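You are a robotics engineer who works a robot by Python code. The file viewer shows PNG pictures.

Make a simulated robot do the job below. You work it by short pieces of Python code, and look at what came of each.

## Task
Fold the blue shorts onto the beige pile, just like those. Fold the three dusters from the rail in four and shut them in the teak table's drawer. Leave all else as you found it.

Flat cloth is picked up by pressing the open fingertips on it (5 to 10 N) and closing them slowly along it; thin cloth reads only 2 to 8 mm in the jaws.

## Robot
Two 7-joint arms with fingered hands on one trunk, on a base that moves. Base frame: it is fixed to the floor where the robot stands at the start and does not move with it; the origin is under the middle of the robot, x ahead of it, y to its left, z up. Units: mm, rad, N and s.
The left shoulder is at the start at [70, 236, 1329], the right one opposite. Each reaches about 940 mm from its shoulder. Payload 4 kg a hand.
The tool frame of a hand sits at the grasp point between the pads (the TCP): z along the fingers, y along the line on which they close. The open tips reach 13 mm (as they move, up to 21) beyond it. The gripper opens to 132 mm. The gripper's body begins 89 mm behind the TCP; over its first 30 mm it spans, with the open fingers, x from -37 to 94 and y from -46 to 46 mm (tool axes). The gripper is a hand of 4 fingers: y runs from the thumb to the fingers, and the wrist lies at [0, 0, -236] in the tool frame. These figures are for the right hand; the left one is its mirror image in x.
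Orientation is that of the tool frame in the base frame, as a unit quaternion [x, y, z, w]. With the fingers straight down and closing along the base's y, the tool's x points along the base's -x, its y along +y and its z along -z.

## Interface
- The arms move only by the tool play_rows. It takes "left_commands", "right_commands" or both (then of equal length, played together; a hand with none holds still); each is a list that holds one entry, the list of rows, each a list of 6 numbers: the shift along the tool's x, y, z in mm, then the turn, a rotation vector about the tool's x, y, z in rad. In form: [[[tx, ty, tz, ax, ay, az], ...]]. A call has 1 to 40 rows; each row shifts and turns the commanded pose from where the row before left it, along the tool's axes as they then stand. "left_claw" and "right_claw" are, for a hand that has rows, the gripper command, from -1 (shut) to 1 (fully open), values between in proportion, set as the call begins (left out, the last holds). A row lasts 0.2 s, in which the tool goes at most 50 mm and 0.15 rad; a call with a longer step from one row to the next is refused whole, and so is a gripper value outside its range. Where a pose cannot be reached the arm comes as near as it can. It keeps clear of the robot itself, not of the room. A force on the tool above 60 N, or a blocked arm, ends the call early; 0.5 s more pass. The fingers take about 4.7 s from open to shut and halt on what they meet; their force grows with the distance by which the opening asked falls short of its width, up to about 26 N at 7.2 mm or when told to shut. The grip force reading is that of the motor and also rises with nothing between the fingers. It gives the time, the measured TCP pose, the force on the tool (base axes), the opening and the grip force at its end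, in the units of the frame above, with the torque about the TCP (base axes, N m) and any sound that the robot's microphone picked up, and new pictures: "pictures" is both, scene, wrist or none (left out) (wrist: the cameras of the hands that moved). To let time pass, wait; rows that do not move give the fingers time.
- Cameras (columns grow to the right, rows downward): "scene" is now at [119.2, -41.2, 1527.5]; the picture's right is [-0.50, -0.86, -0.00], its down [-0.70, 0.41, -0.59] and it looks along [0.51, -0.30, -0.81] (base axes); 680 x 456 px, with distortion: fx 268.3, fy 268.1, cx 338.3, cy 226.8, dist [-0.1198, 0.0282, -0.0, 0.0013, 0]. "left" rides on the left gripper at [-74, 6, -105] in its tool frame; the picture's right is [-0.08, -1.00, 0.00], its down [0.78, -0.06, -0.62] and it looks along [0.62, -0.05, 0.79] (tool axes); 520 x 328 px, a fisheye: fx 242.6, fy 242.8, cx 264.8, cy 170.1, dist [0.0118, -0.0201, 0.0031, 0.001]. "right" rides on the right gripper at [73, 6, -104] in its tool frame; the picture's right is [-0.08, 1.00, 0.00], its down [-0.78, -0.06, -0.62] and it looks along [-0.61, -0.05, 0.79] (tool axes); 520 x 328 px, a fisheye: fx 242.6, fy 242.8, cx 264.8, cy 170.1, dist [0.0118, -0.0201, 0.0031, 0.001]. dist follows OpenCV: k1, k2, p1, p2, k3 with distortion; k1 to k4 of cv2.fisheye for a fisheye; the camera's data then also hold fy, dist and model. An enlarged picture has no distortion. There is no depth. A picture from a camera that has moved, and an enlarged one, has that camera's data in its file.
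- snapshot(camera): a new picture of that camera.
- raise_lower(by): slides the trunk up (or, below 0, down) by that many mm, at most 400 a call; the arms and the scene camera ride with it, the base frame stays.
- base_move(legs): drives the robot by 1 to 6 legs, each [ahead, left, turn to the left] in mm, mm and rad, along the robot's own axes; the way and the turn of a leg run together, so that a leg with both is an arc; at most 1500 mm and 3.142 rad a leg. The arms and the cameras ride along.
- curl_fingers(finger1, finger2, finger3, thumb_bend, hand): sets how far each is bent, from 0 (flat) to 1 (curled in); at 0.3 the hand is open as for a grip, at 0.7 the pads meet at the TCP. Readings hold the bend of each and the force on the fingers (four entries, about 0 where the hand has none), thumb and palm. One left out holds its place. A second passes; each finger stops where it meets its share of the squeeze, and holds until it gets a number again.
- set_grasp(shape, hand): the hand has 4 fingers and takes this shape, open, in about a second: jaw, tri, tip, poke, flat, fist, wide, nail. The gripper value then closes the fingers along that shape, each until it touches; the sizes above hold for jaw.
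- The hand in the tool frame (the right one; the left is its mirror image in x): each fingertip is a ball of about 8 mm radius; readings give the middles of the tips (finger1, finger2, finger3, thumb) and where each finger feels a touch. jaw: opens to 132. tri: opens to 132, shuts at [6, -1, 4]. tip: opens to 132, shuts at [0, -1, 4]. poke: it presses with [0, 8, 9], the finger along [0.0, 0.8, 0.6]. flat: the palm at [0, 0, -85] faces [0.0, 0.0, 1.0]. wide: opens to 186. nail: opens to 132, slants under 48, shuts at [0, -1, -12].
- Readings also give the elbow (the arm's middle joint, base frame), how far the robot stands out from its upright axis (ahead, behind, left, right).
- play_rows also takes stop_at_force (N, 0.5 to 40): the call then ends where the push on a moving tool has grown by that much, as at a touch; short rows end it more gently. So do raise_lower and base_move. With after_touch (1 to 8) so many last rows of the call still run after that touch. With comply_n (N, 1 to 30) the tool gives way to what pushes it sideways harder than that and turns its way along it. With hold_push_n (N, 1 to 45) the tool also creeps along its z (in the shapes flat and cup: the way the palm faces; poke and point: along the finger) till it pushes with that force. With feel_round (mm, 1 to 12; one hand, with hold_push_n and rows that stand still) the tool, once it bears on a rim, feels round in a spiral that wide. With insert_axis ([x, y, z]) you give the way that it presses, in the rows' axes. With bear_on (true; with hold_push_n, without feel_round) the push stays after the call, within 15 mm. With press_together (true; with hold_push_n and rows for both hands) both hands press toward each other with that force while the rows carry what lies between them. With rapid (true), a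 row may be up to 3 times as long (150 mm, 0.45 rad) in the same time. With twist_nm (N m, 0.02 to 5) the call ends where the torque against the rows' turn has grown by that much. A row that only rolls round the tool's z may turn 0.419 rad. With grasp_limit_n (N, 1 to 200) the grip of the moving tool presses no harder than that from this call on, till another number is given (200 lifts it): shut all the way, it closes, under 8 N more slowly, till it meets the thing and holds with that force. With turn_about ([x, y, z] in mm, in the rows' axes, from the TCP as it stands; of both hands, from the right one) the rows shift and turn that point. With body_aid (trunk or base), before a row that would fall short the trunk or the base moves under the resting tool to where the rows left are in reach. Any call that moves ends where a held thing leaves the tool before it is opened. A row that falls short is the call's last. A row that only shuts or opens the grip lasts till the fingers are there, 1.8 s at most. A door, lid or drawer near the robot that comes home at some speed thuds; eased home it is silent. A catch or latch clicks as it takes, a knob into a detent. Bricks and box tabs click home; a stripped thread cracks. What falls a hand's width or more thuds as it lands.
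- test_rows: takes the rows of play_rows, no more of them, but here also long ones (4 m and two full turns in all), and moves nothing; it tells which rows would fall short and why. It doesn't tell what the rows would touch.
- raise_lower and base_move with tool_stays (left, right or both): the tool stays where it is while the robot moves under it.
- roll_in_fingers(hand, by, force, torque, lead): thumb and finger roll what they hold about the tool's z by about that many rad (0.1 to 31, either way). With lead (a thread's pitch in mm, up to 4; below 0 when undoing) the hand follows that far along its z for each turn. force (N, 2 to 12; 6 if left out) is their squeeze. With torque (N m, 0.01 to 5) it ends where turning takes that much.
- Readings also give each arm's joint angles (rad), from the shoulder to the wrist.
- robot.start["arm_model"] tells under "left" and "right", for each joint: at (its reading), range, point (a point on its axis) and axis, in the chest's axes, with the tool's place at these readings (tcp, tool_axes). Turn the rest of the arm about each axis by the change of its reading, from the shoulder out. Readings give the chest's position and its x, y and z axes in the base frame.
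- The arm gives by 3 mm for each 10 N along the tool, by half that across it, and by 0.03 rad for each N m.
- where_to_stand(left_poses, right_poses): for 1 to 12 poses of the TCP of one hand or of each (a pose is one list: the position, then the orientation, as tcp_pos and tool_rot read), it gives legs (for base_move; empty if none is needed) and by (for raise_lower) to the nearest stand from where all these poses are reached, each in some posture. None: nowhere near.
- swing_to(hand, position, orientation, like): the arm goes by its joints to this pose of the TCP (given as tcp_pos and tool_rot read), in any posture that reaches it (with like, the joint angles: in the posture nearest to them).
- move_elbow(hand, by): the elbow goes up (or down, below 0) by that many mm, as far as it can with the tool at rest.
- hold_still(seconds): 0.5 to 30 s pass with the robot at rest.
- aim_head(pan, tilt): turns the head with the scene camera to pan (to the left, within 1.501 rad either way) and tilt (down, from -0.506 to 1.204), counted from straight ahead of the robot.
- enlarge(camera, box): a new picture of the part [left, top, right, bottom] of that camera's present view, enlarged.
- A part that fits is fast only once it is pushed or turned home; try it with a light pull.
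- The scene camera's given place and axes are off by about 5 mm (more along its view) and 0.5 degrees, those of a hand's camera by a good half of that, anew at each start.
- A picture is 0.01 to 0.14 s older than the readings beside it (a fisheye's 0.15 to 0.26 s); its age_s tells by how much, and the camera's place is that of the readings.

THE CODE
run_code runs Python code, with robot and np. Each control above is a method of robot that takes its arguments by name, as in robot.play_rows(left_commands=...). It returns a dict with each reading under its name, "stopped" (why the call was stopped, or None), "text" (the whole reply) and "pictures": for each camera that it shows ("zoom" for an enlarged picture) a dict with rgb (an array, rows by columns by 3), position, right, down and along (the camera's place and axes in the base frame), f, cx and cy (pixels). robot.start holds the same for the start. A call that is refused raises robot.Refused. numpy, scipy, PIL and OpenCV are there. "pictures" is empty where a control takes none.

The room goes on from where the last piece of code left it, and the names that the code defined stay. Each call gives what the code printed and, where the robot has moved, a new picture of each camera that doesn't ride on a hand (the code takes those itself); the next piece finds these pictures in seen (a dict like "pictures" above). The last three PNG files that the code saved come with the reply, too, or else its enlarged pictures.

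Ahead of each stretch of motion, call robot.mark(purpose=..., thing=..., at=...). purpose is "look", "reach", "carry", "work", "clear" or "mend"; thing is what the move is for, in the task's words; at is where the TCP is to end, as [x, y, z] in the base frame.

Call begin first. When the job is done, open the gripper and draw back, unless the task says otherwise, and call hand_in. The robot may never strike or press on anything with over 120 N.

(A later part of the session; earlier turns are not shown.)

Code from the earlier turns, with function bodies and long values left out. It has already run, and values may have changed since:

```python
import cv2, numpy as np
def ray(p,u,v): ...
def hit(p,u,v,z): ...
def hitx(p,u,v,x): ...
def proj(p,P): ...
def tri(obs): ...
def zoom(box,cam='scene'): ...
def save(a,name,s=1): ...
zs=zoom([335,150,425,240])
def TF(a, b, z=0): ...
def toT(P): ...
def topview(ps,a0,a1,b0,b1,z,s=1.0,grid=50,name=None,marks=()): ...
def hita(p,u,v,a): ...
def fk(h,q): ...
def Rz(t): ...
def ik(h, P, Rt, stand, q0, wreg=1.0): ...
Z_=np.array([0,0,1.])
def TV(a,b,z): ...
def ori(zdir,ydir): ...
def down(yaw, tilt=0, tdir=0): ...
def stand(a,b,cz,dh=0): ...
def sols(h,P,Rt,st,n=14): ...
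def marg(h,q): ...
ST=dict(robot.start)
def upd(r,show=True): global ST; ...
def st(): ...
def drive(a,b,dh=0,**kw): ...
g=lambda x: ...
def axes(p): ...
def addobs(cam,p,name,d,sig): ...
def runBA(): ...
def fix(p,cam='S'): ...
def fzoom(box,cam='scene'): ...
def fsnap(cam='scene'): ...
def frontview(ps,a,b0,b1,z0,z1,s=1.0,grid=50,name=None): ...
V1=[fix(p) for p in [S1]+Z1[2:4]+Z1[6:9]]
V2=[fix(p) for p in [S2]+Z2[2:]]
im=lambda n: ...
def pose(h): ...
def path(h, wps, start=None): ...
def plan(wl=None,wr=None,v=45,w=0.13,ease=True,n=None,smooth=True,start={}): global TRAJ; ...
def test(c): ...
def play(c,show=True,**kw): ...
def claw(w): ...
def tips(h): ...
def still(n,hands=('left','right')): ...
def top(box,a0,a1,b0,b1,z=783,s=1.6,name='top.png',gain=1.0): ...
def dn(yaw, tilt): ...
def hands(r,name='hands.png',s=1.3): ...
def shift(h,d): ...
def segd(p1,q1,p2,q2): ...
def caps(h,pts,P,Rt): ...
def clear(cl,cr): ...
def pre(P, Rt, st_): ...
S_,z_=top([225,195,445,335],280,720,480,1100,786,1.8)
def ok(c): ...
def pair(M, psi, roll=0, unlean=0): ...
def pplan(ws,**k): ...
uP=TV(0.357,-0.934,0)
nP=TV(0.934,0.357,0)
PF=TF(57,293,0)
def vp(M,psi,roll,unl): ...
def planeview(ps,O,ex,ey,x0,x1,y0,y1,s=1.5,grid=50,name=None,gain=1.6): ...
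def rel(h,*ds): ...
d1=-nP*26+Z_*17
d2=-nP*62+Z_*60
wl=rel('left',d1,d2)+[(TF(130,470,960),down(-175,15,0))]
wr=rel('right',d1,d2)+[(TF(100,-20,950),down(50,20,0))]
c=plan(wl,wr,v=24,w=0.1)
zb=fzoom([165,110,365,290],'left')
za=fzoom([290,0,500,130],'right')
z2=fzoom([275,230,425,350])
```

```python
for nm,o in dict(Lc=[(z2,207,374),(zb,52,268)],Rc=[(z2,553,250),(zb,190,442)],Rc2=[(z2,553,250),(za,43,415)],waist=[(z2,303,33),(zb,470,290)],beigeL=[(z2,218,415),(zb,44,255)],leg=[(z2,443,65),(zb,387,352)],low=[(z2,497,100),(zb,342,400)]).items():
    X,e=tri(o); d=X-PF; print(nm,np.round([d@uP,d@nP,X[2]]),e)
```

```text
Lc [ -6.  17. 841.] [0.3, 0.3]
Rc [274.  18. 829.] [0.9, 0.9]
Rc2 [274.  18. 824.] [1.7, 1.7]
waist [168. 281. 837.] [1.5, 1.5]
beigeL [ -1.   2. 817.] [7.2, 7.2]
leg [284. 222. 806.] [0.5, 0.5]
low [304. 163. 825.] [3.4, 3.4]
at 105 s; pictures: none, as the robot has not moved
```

```python
zh=fzoom([265,345,405,400]); 
a_=topview([zh],-80,40,40,450,695,2.4,name='h.png')
zl=fzoom([0,0,200,200],'left'); save(np.clip(zl['rgb']*1.6,0,255).astype(np.uint8),'z.png')
f0=fix(zs)
for nm,(u,v) in dict(barL=(185,402),barM=(240,385),barR=(295,367)).items(): print(nm,toT(hit(f0,u,v,695)))
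```

```text
barL [-24.4 285.  695. ]
barM [-25.4 239.2 695. ]
barR [-25.5 192.1 695. ]
at 105 s; pictures: h.png, z.png
```

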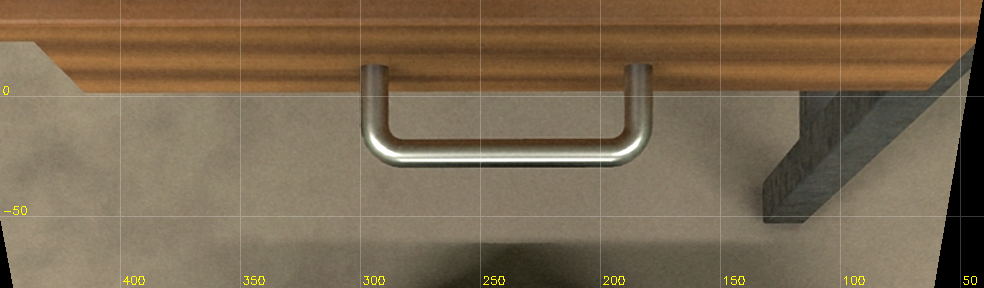

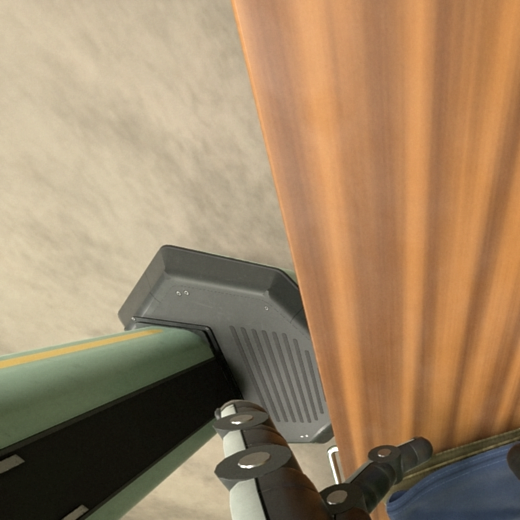

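```python
SW=fsnap(); zw=fzoom([270,35,430,145]); zw2=fzoom([268,40,328,80]); zw3=fzoom([380,35,440,75])
out=[]
for ps in (V1,V2,[S_],[SW,zw,zw2,zw3]):
    out.append(frontview(ps,582,30,450,1290,1365,2.8,grid=10))
save(np.vstack(out),'fv.png')
H=lambda pitch=90,yaw=180: down(yaw,pitch,yaw-180)
wl=[(TF(300,400,1130),down(180,50,0)),(TF(480,312,1328),H())]
wr=[(TF(280,40,1130),down(125,45,0)),(TF(480,112,1328),H())]
c=plan(wl,wr,v=45,w=0.14); ok(c)
```

```text
21 rows: every row is in reach
at 105 s; pictures: scene, fv.png
```

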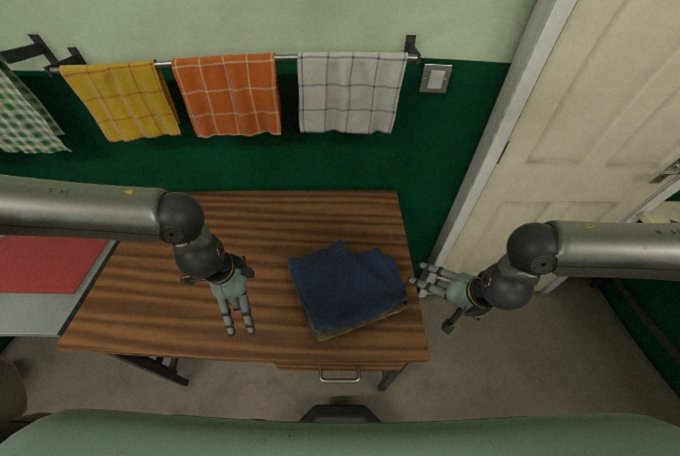

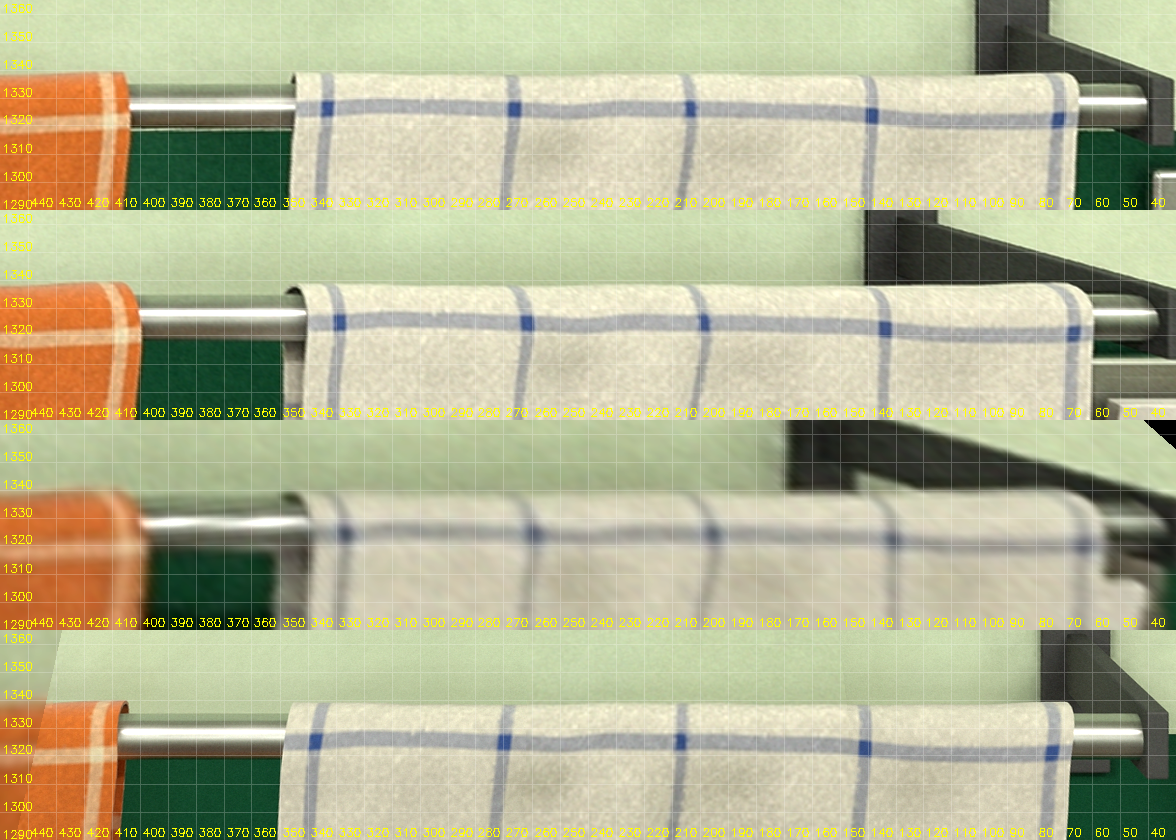

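```python
robot.mark(purpose='reach',thing='white duster',at=TF(580,112,1327).tolist())
upd(robot.set_grasp(shape='jaw',hand='right'),False); upd(robot.set_grasp(shape='jaw',hand='left'),False)
wl=[(TF(300,400,1130),down(180,50,0)),(TF(500,312,1327),H())]
wr=[(TF(280,40,1130),down(125,45,0)),(TF(500,112,1327),H())]
c=plan(wl,wr,v=45,w=0.14)
if ok(c):
    r=play(c,left_claw=claw(40),right_claw=claw(40),pictures='both'); hands(r); print(tips('left'),tips('right'))
```

```text
21 rows: every row is in reach
t=111.9 stopped=None base=[325.1, -374.6, -0.151] T=[-302.4  237. ] cz=1329
  left T [ 499.8  311.  1327. ] F [-0.2, 2.3, 1.8] w 40.5 g 0.0 q [2.1, 0.34, -2.17, 1.66, -0.53, -1.03, -0.52] elb [  67.2  563.1 1483. ]
  right T [ 499.6  111.5 1327.3] F [0.5, 1.1, 0.2] w 39.6 g 0.0 q [2.15, 0.45, -2.28, 1.73, -0.33, -1.0, -0.65] elb [  45.4 -126.9 1489.9]
[[ 505.   333.8 1299.1]
 [ 504.5  311.7 1299. ]
 [ 504.3  288.5 1298.8]
 [ 503.7  311.1 1356.8]] [[ 505.2   89.2 1298.6]
 [ 503.9  112.  1299.8]
 [ 504.5  135.2 1300.4]
 [ 503.3  112.1 1356.7]]
at 112 s; pictures: scene, hands.png
```

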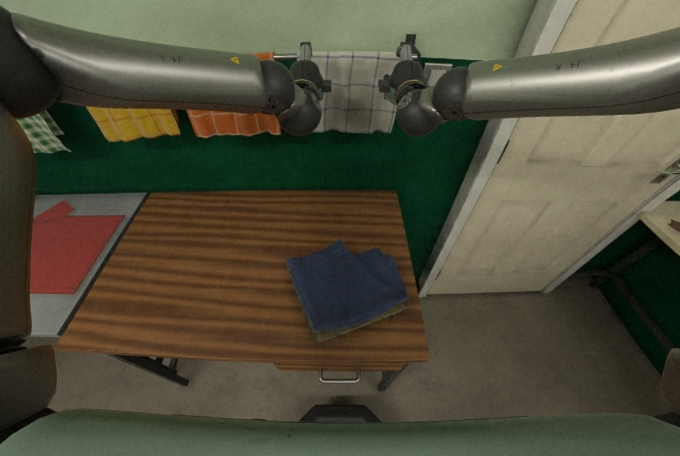

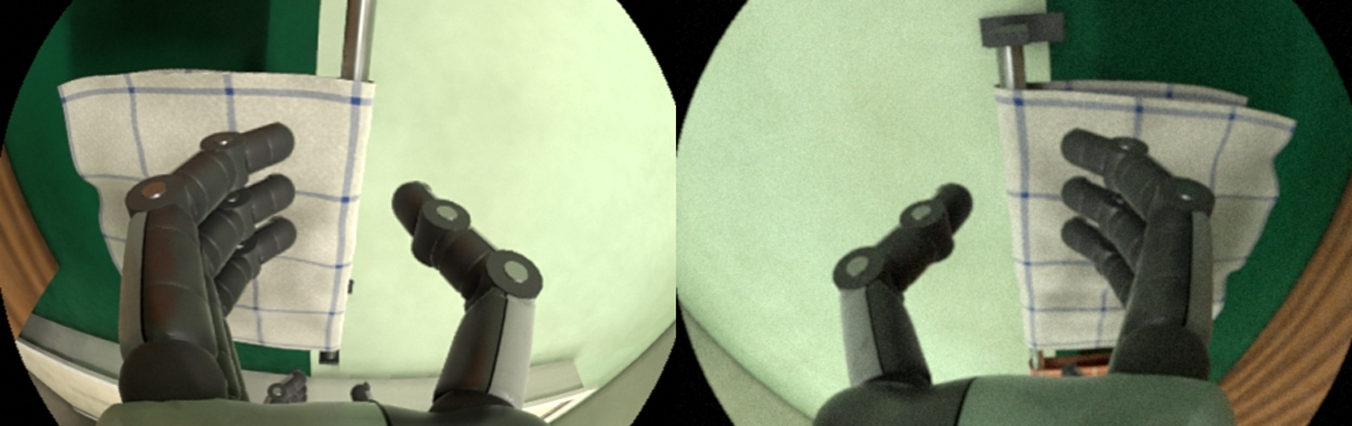

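```python
zb=fzoom([225,30,325,290],'left'); za=fzoom([215,30,315,290],'right'); save(np.clip(np.hstack([zb['rgb'],za['rgb']])*1.2,0,255).astype(np.uint8),'z.png')
a_=frontview([zb],570,30,450,1280,1370,2.6,grid=10); b_=frontview([za],570,30,450,1280,1370,2.6,grid=10)
a2=frontview([zb],582,30,450,1280,1370,2.6,grid=10); b2=frontview([za],582,30,450,1280,1370,2.6,grid=10)
save(np.vstack([a_,b_,a2,b2]),'fv.png')
```

```text
at 112 s; pictures: z.png, fv.png
```

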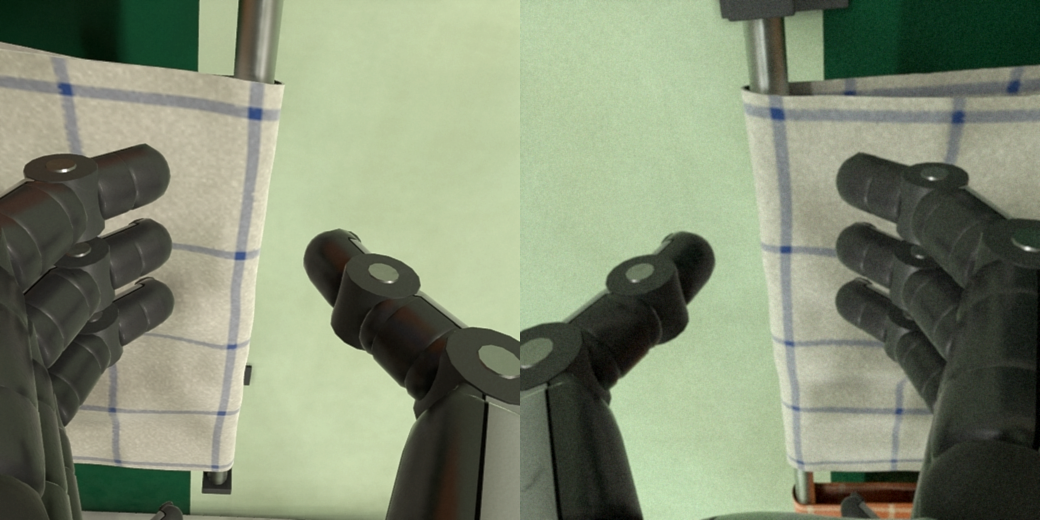

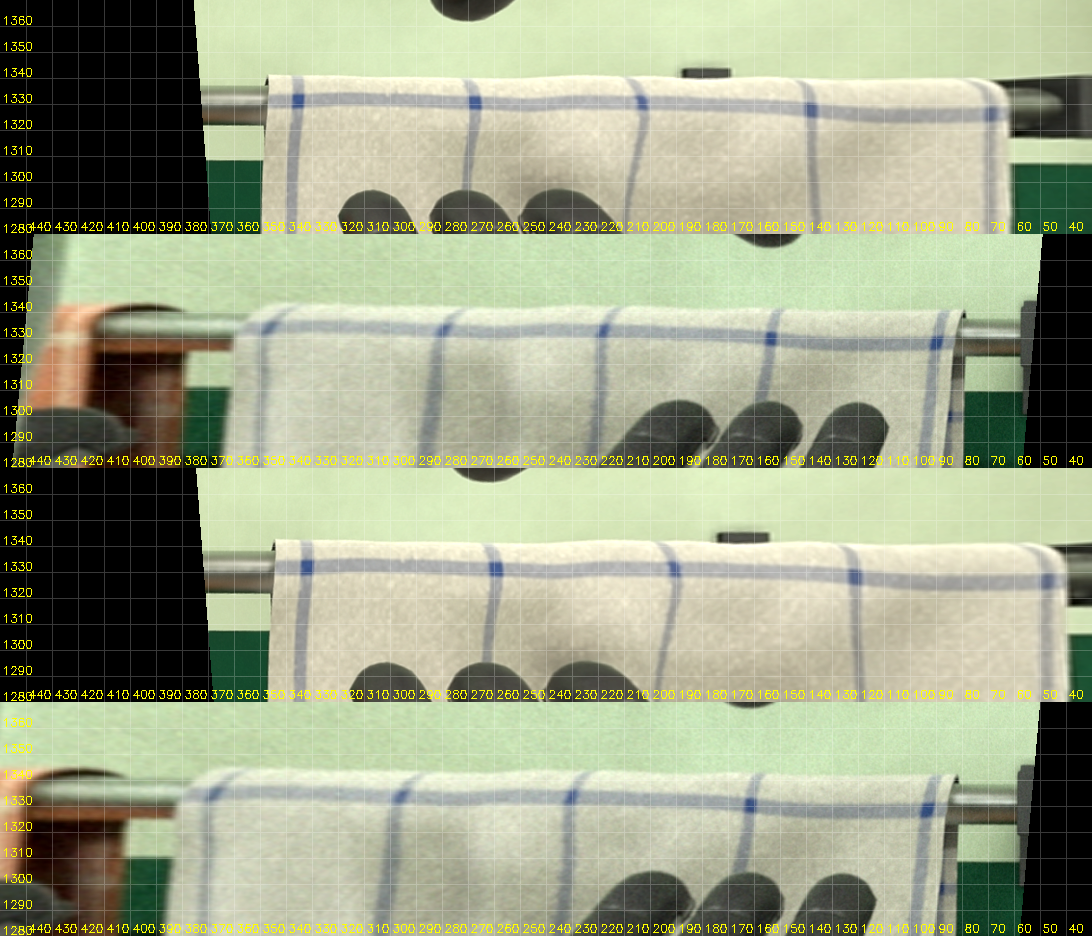

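```python
z=fzoom([270,30,450,140]); img=np.clip(z['rgb']*1.6,0,255).astype(np.uint8).copy()
for h in('left','right'):
    p,Rm=pose(h)
    for t in ST[h+'_fingertips']:
        u,v=proj(z,p+Rm@np.array(t))[0]; cv2.circle(img,(int(u),int(v)),3,(255,0,0),-1)
save(img,'z.png',1.5)
ims=[]
for h,zz in(('left',zb),('right',za)):
    img=np.clip(zz['rgb']*1.5,0,255).astype(np.uint8).copy(); p,Rm=pose(h)
    for t in ST[h+'_fingertips']:
        u,v=proj(zz,p+Rm@np.array(t))[0]; cv2.circle(img,(int(u),int(v)),3,(255,0,0),-1)
    for t in ST[{'left':'right','right':'left'}[h]+'_fingertips']:
        p2,R2_=pose({'left':'right','right':'left'}[h]); u,v=proj(zz,p2+R2_@np.array(t))[0]; cv2.circle(img,(int(u),int(v)),3,(0,255,0),-1)
    ims.append(img)
save(np.hstack(ims),'z2.png')
```

```text
at 112 s; pictures: z.png, z2.png
```

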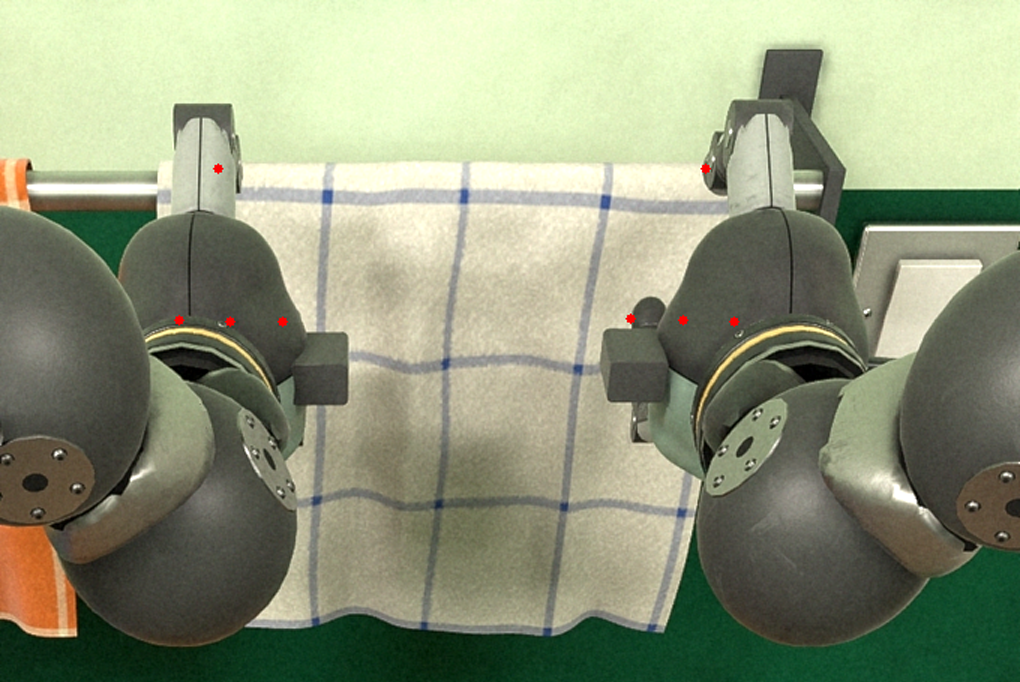

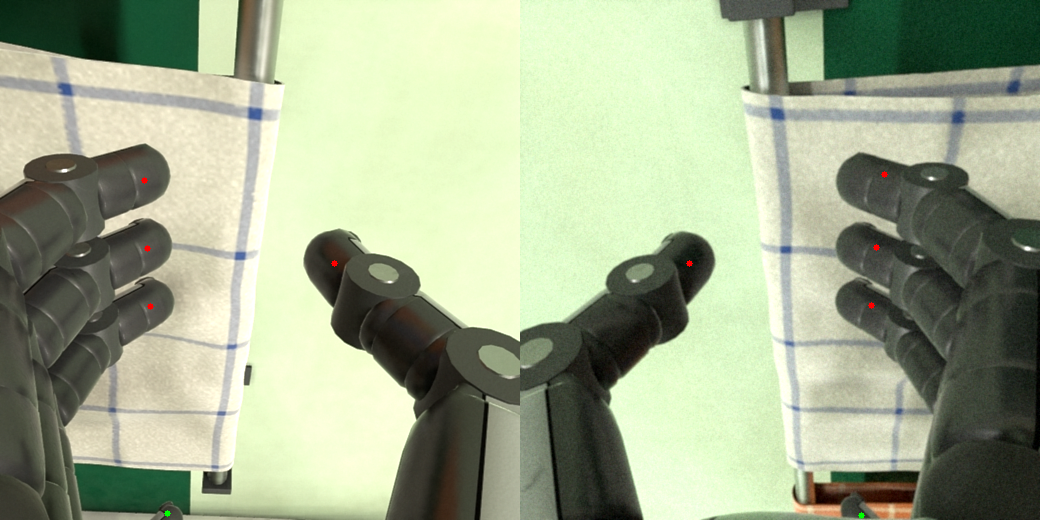

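```python
c=plan([(TF(579,315,1329),H())],[(TF(583,125,1329),H())],v=16)
if ok(c):
    play(c,show=False)
    r=play(still(6),left_claw=-1,right_claw=-1,grasp_limit_n=10,pictures='wrist'); print(tips('left'),tips('right'),ST['left_finger forces'],ST['right_finger forces'])
    def zz2(box=[175,30,355,230],name='z.png',g=1.3):
        zb=fzoom(box,'left'); za=fzoom(box,'right'); save(np.clip(np.hstack([zb['rgb'],za['rgb']])*g,0,255).astype(np.uint8),name); return zb,za
    _=zz2()
```

```text
8 rows: every row is in reach
t=117.8 stopped=None base=[325.2, -374.6, -0.151] T=[-302.3  237. ] cz=1329
  left T [ 581.9  315.  1326.7] F [3.4, 1.6, 1.9] w 2.1 g 10.3 q [2.02, 0.25, -2.23, 1.34, -0.32, -0.85, -0.68] elb [  84.2  534.3 1461.1]
  right T [ 586.   125.1 1326.8] F [4.8, 0.2, 0.0] w 0.3 g 9.9 q [1.99, 0.35, -2.19, 1.36, -0.21, -0.83, -0.83] elb [  78.8  -91.8 1448.9]
[[ 588.8  339.  1319.1]
 [ 589.7  315.2 1320.6]
 [ 588.7  292.5 1319.7]
 [ 585.1  315.  1345.2]] [[ 593.   102.2 1321.7]
 [ 591.9  125.  1320.1]
 [ 593.   148.4 1319. ]
 [ 590.2  125.7 1340.4]] [0.0, 0.0, 0.1, 0.1, 0.4, 0.0] [0.1, 0.0, 0.1, 0.1, 0.3, 0.0]
at 118 s; pictures: scene, z.png
```

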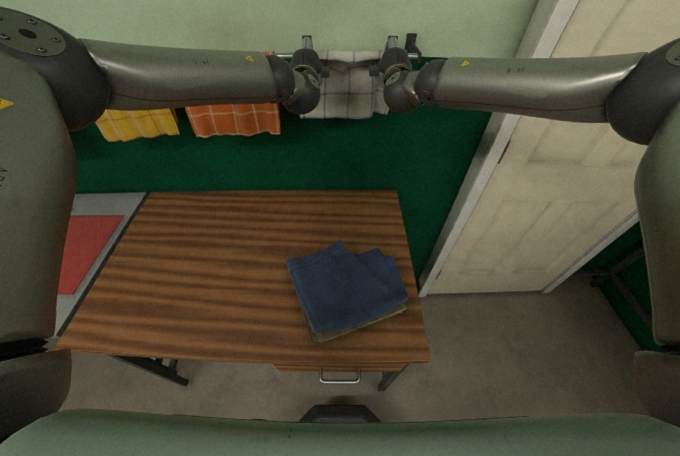

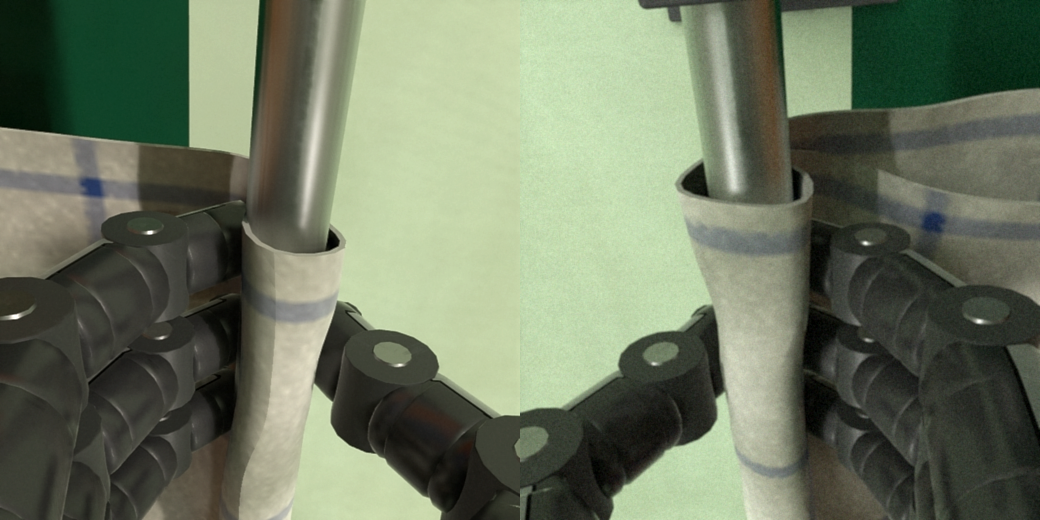

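```python
PL=fsnap('left'); PR=fsnap('right'); save(np.clip(np.hstack([PL['rgb'],PR['rgb']])*1.3,0,255).astype(np.uint8),'hands.png',1.3)
z=fzoom([280,30,420,135]); save(np.clip(z['rgb']*1.7,0,255).astype(np.uint8),'z.png')
zb=fzoom([0,40,270,260],'left'); za=fzoom([260,40,520,260],'right')
save(np.hstack([frontview([zb],590,150,450,1080,1380,1.6,grid=20),frontview([za],592,0,300,1080,1380,1.6,grid=20)]),'fv.png')
```

```text
at 118 s; pictures: hands.png, z.png, fv.png
```

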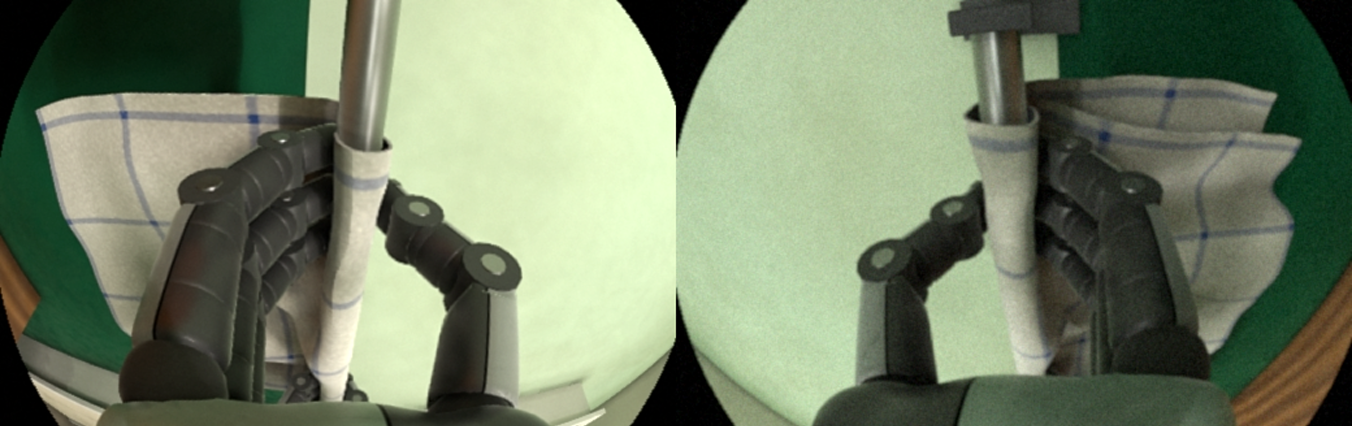

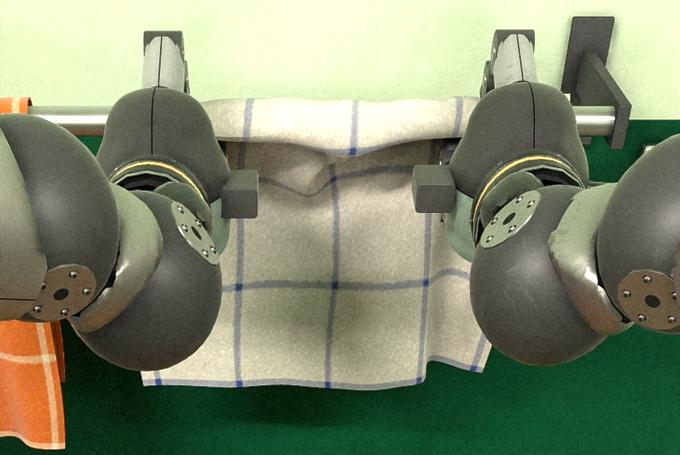

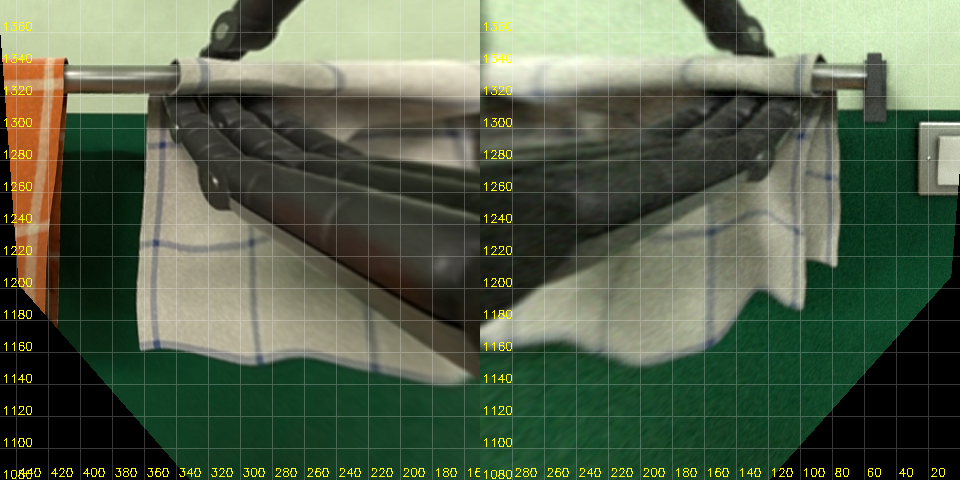

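```python
robot.mark(purpose='carry',thing='white duster',at=TF(150,700,820).tolist())
rows=[[0,0,-2.5,0,0,0]]*6
r=play(dict(left_commands=[rows],right_commands=[rows]),grasp_limit_n=8); print(tips('left'),tips('right'))
_=zz2()
```

```text
t=119.8 stopped=None base=[325.4, -374.7, -0.151] T=[-302.1  237. ] cz=1329
  left T [ 576.5  316.3 1324.8] F [18.7, -1.9, 2.0] w 0.9 g 7.7 q [2.04, 0.28, -2.21, 1.41, -0.34, -0.89, -0.67] elb [  79.8  543.8 1466.7]
  right T [ 582.3  124.3 1325.7] F [23.5, -1.4, 0.5] w 0.0 g 7.9 q [2.01, 0.37, -2.18, 1.42, -0.23, -0.87, -0.83] elb [  74.1 -100.5 1454.2]
[[ 583.9  339.2 1315.4]
 [ 584.1  316.8 1316.9]
 [ 584.3  293.3 1316.2]
 [ 581.9  316.6 1345.6]] [[ 589.1  100.8 1317.9]
 [ 590.   123.6 1317.9]
 [ 589.   147.2 1317.6]
 [ 587.4  124.5 1341.8]]
at 120 s; pictures: scene, z.png
```

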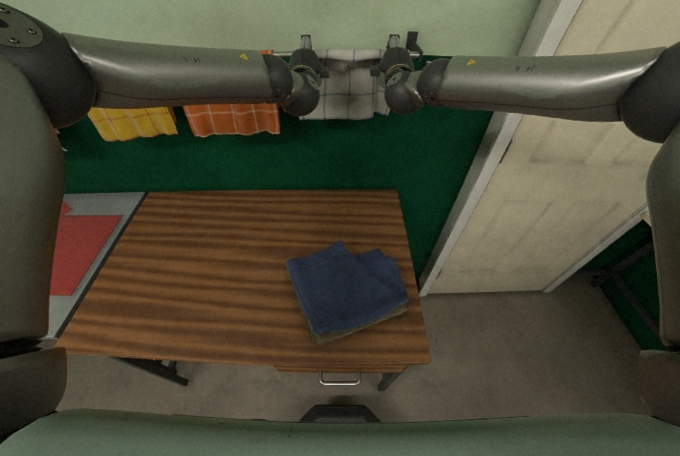

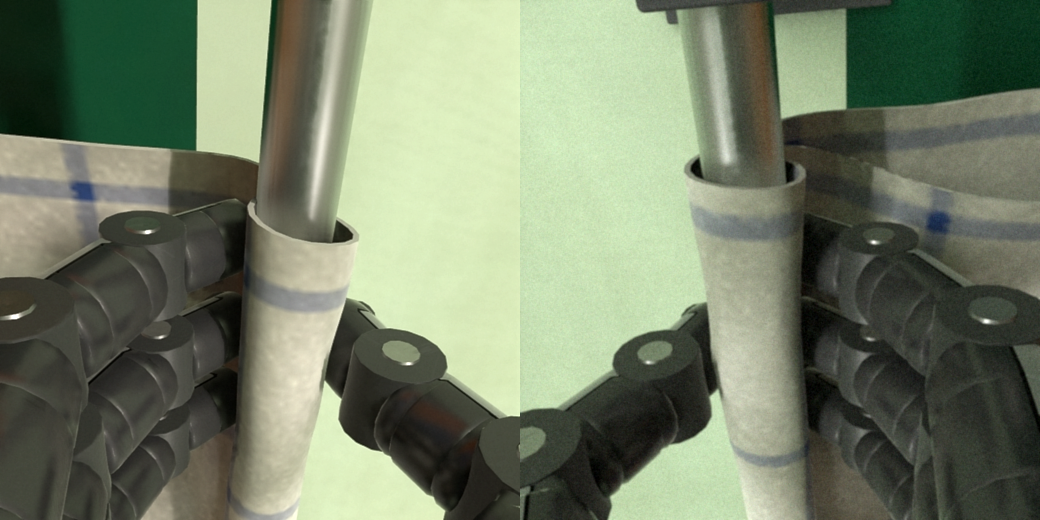

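```python
robot.mark(purpose='mend',thing='white duster',at=TF(570,125,1327).tolist())
r=play(still(5),left_claw=claw(15),right_claw=claw(15),grasp_limit_n=10); print(tips('left'),tips('right'),ST['left_finger forces'],ST['right_finger forces'])
_=zz2()
```

```text
t=124.5 stopped=None base=[325.2, -374.6, -0.151] T=[-302.3  237. ] cz=1329
  left T [ 574.4  316.1 1329. ] F [0.4, 2.0, 4.9] w 15.9 g 4.3 q [2.02, 0.26, -2.22, 1.36, -0.32, -0.86, -0.68] elb [  83.9  538.2 1461. ]
  right T [ 581.5  123.7 1328.7] F [1.2, 0.5, 0.4] w 13.2 g 0.7 q [1.99, 0.35, -2.18, 1.36, -0.21, -0.83, -0.84] elb [  78.1  -93.9 1448. ]
[[ 579.   339.  1314.2]
 [ 579.   315.6 1314.3]
 [ 579.5  292.8 1313.7]
 [ 577.8  316.7 1347.4]] [[ 587.2  100.9 1313.6]
 [ 586.6  123.9 1313.5]
 [ 585.7  146.6 1313.2]
 [ 585.5  123.9 1345. ]] [0.0, 0.0, 0.0, 0.0, 0.4, 0.1] [0.0, 0.0, 0.0, 0.0, 0.0, 0.1]
at 125 s; pictures: scene, z.png
```

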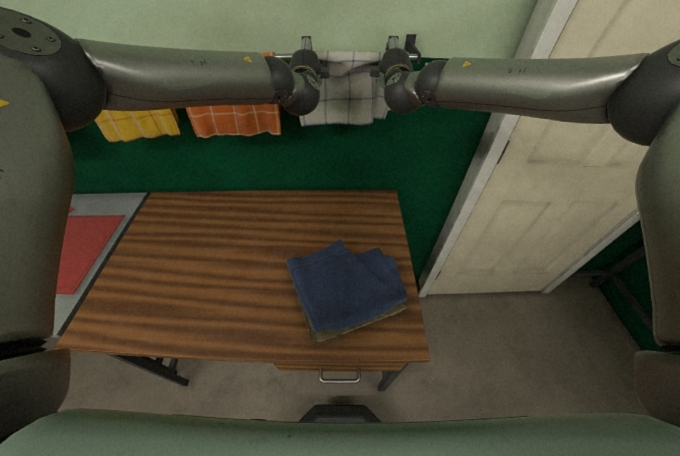

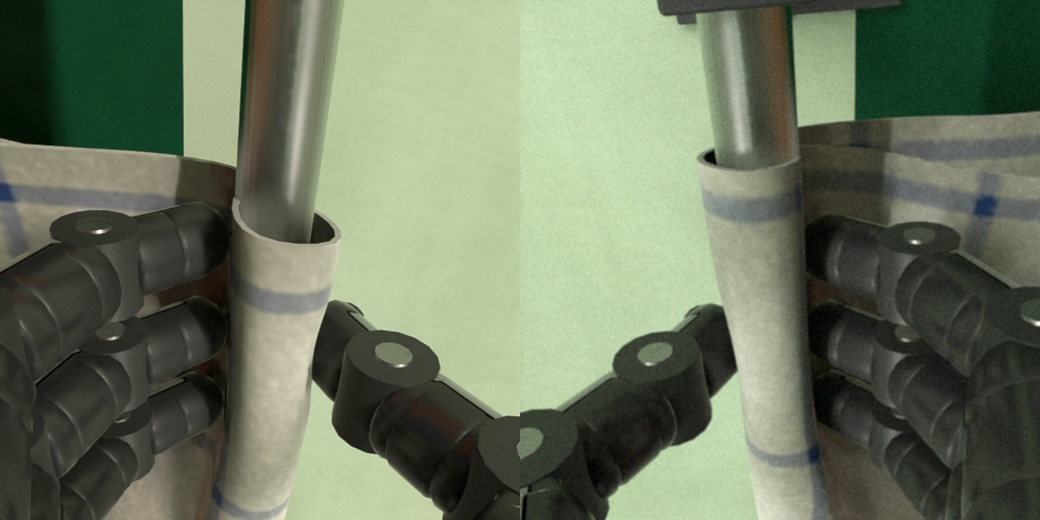

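```python
PL=fsnap('left'); PR=fsnap('right'); save(np.clip(np.hstack([PL['rgb'],PR['rgb']])*1.3,0,255).astype(np.uint8),'hands.png',1.3)
z=fzoom([280,30,420,135]); save(np.clip(z['rgb']*1.7,0,255).astype(np.uint8),'z.png')
zb=fzoom([0,40,270,260],'left'); za=fzoom([260,40,520,260],'right')
save(np.hstack([frontview([zb],588,150,450,1080,1380,1.4,grid=20),frontview([za],590,0,300,1080,1380,1.4,grid=20),frontview([z],585,60,360,1080,1380,1.4,grid=20)]),'fv.png')
```

```text
at 125 s; pictures: hands.png, z.png, fv.png
```

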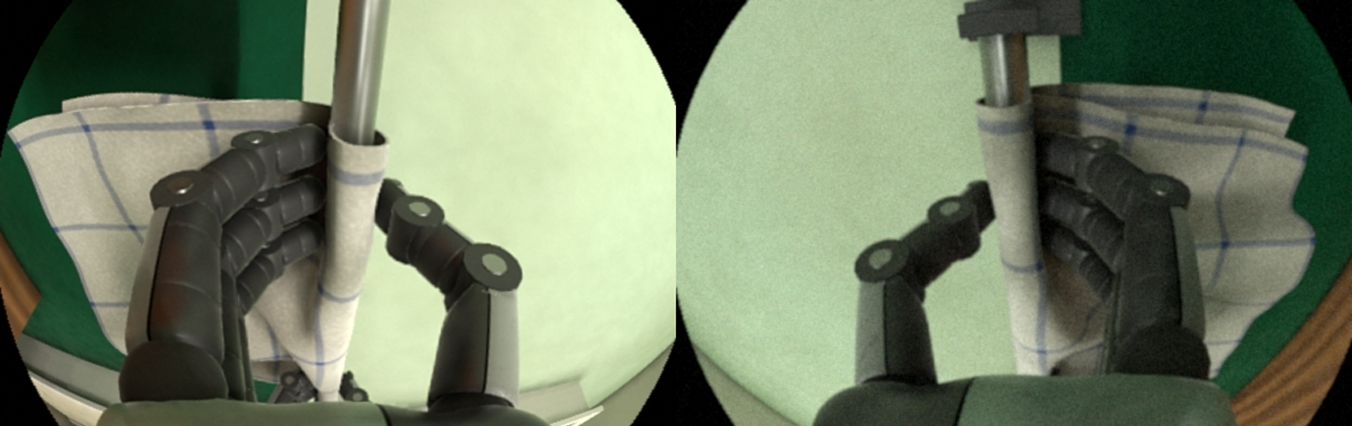

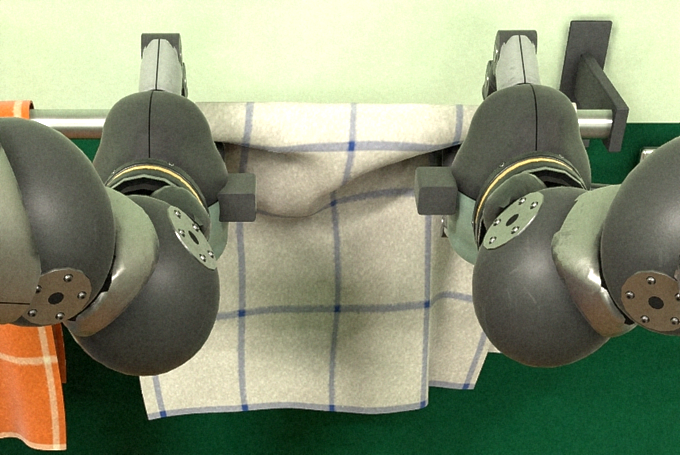

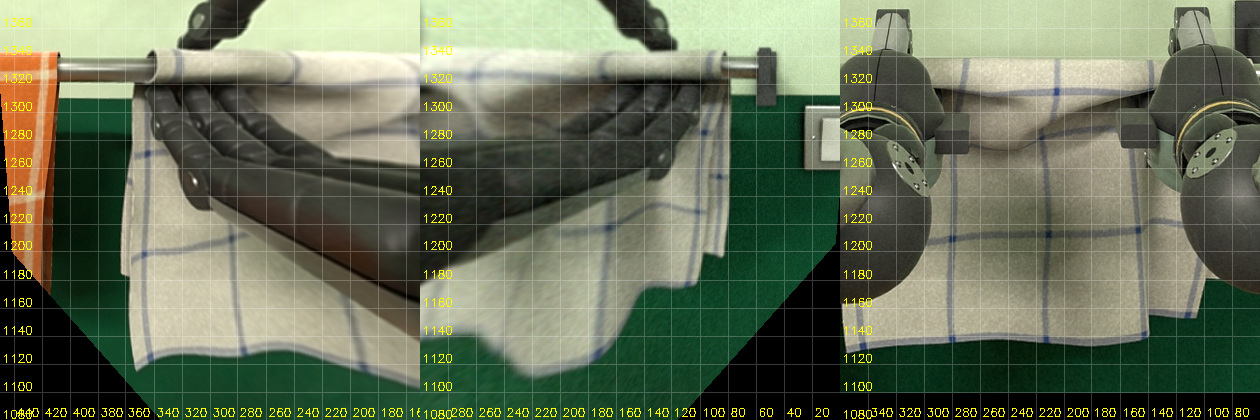

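```python
RC={'left':(576.5,1330.5),'right':(578.0,1329.5)}
def thumbway(h,b,pts,w): return [(TF(RC[h][0]+x-4,b,RC[h][1]+y-(10+w/2)),H()) for x,y in pts]
pts=[(-6,22),(-15,15),(-11,11.4),(-6,14.6),(0,15.8)]
c=plan(thumbway('left',316,pts,30),thumbway('right',124,pts,30),v=4.0,ease=False,smooth=False)
if ok(c):
    r=play(c,left_claw=claw(30),right_claw=claw(30),grasp_limit_n=10); print(tips('left'),tips('right'))
    _=zz2(); z=fzoom([280,30,420,135]); save(np.clip(z['rgb']*1.7,0,255).astype(np.uint8),'z3.png')
```

```text
11 rows: every row is in reach
t=127.7 stopped=None base=[325.1, -374.6, -0.151] T=[-302.4  237. ] cz=1329
  left T [ 561.7  314.5 1320.6] F [-0.4, 2.5, 2.2] w 30.6 g 0.0 q [2.02, 0.28, -2.22, 1.42, -0.32, -0.91, -0.68] elb [  81.7  543.9 1460.9]
  right T [ 559.5  125.3 1319.9] F [0.4, 0.8, 0.2] w 29.1 g 0.0 q [1.99, 0.39, -2.17, 1.46, -0.23, -0.91, -0.83] elb [  74.6 -104.6 1449. ]
[[ 566.5  337.6 1297.1]
 [ 567.2  315.4 1298.1]
 [ 566.7  291.  1296.9]
 [ 564.4  314.8 1344.9]] [[ 563.9  102.2 1296.2]
 [ 564.2  124.5 1296.5]
 [ 565.1  147.3 1296.9]
 [ 564.1  125.3 1343.6]]
at 129 s; pictures: scene, z.png, z3.png
```

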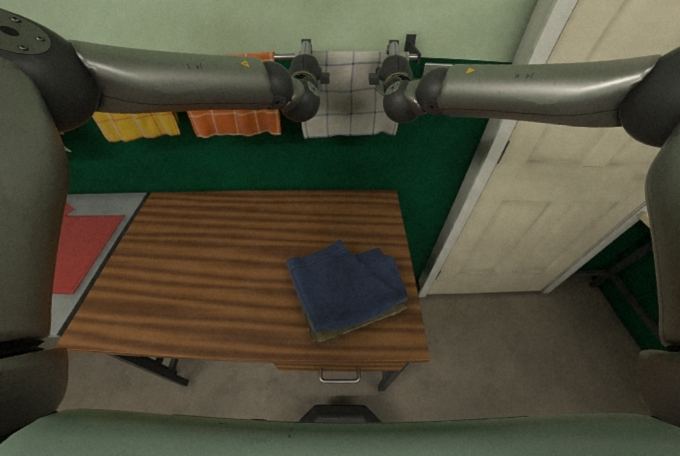

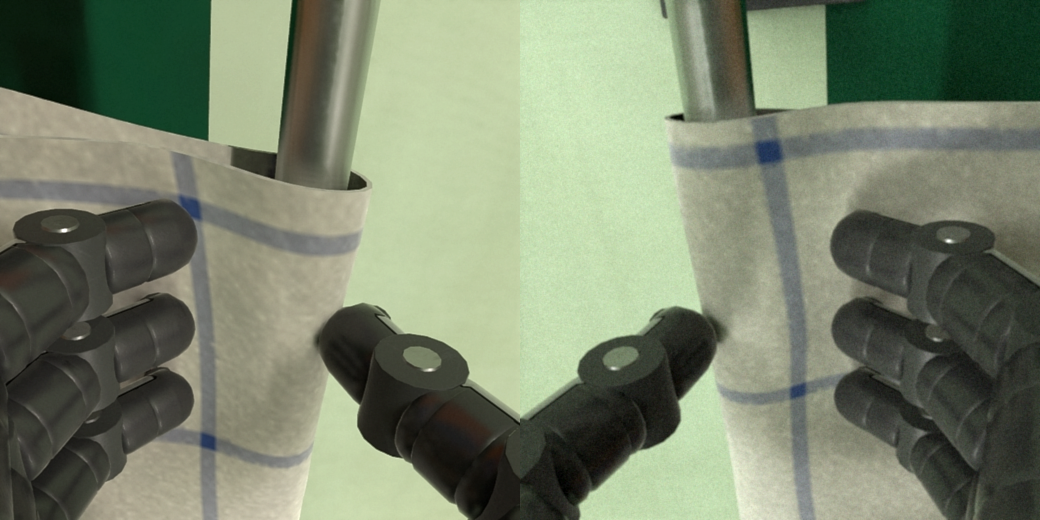

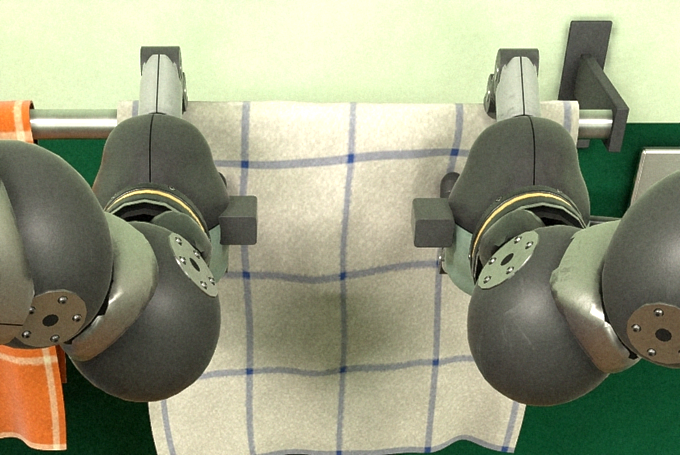

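```python
pl=[(-21,7),(-15.6,2.5),(-13.7,7.9),(-9.3,12.8),(-4.1,15.3),(0,15.8)]
pr=[(-15,13),(-11.6,10.8),(-9.5,12.6),(-6.5,14.4),(-3.3,15.5),(0,15.8)]
c=plan(thumbway('left',315,pl,30),thumbway('right',125,pr,30),v=3.5,ease=False,smooth=False)
if ok(c):
    r=play(c); print(tips('left'),tips('right'))
    _=zz2(); z=fzoom([280,30,420,135]); save(np.clip(z['rgb']*1.7,0,255).astype(np.uint8),'z3.png')
```

```text
13 rows: every row is in reach
t=131.9 stopped=None base=[325.2, -374.6, -0.151] T=[-302.3  237. ] cz=1329
  left T [ 572.3  315.6 1322.6] F [-0.9, 2.5, 3.5] w 30.6 g 0.0 q [2.0, 0.26, -2.21, 1.36, -0.32, -0.88, -0.69] elb [  85.6  538.5 1455.9]
  right T [ 574.2  124.9 1320.6] F [-0.1, 1.2, 1.7] w 29.7 g 0.1 q [1.98, 0.36, -2.18, 1.4, -0.2, -0.86, -0.85] elb [  77.5  -96.9 1445.1]
[[ 576.9  338.8 1299.1]
 [ 577.8  316.6 1300.1]
 [ 577.5  292.2 1298.9]
 [ 576.1  316.3 1346.7]] [[ 578.7  101.8 1296.9]
 [ 578.9  124.1 1297.2]
 [ 579.7  146.9 1297.6]
 [ 577.9  124.2 1345.3]]
at 133 s; pictures: scene, z.png, z3.png
```

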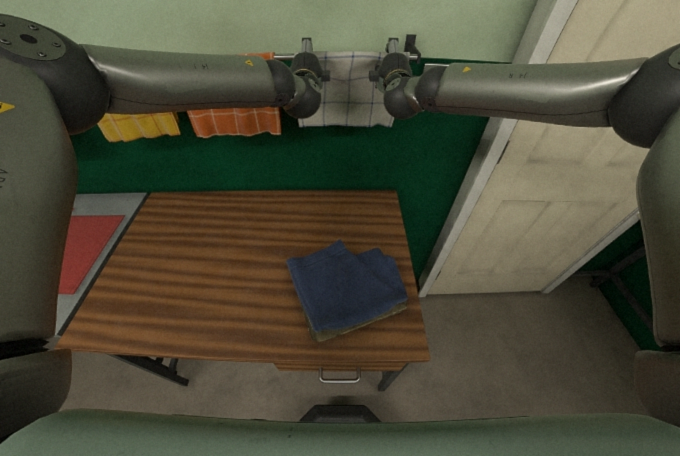

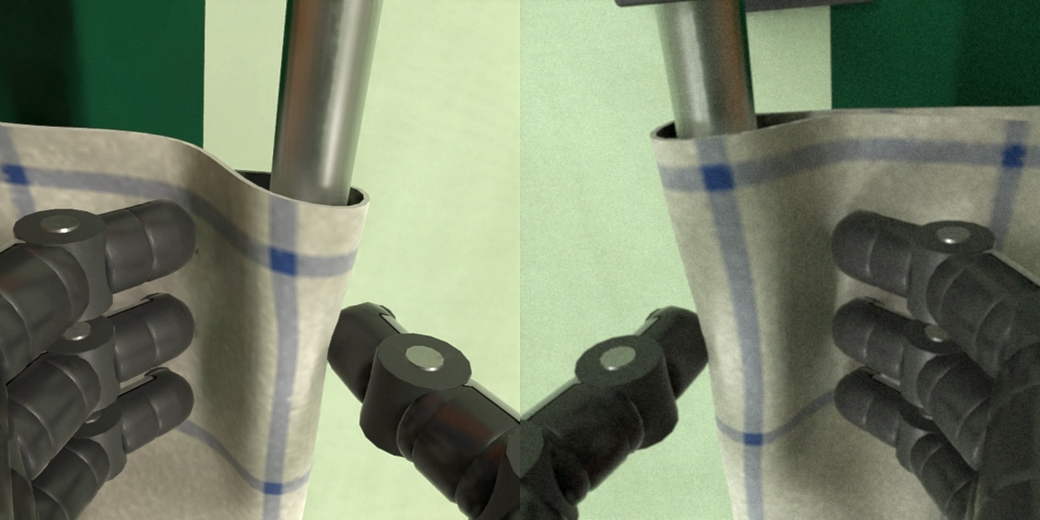

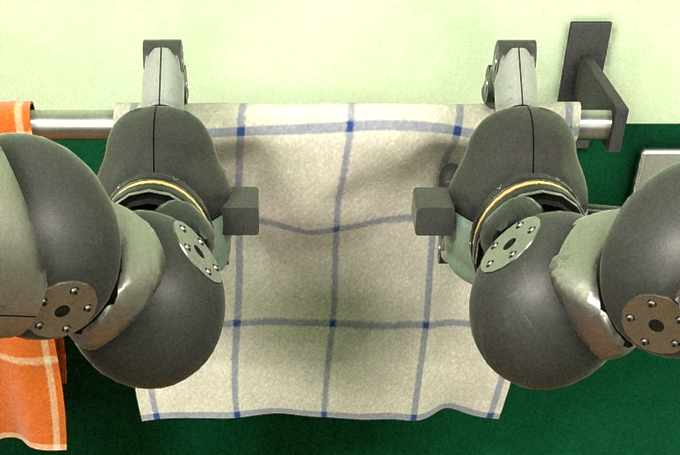

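```python
robot.mark(purpose='carry',thing='white duster',at=TF(150,700,820).tolist())
def railoff(dy):
    return [[0,-dy/2,-0.7,0,0,0]]*2+[[0,0,-0.7,0,0,0]]+[[0,0,-1.8,0,0,0]]*4+[[0,0,-1.2,0,0,0]]*7+[[0,0,-3,0,0,0]]*2
r=play(dict(left_commands=[railoff(7.5)],right_commands=[railoff(8)]),left_claw=-1,right_claw=-1,grasp_limit_n=12); print(tips('left'),tips('right'))
_=zz2(); z=fzoom([280,30,420,135]); save(np.clip(z['rgb']*1.7,0,255).astype(np.uint8),'z3.png')
```

```text
t=136.7 stopped=None base=[325.2, -374.6, -0.151] T=[-302.3  237. ] cz=1330
  left T [ 549.3  315.5 1329.4] F [0.2, 2.2, 1.8] w 0.6 g 12.1 q [2.05, 0.3, -2.19, 1.47, -0.38, -0.93, -0.65] elb [  78.   550.7 1468.8]
  right T [ 551.1  124.6 1328.9] F [0.4, 0.7, 0.1] w 2.4 g 12.6 q [2.01, 0.41, -2.16, 1.5, -0.24, -0.91, -0.84] elb [  69.7 -112.3 1453.9]
[[ 552.   338.4 1329.6]
 [ 555.6  315.4 1321.4]
 [ 551.6  292.3 1329. ]
 [ 551.6  315.4 1338.5]] [[ 554.6  101.5 1324.7]
 [ 557.6  124.6 1318.9]
 [ 553.6  147.7 1325.5]
 [ 551.4  124.9 1336.2]]
at 138 s; pictures: scene, z.png, z3.png
```

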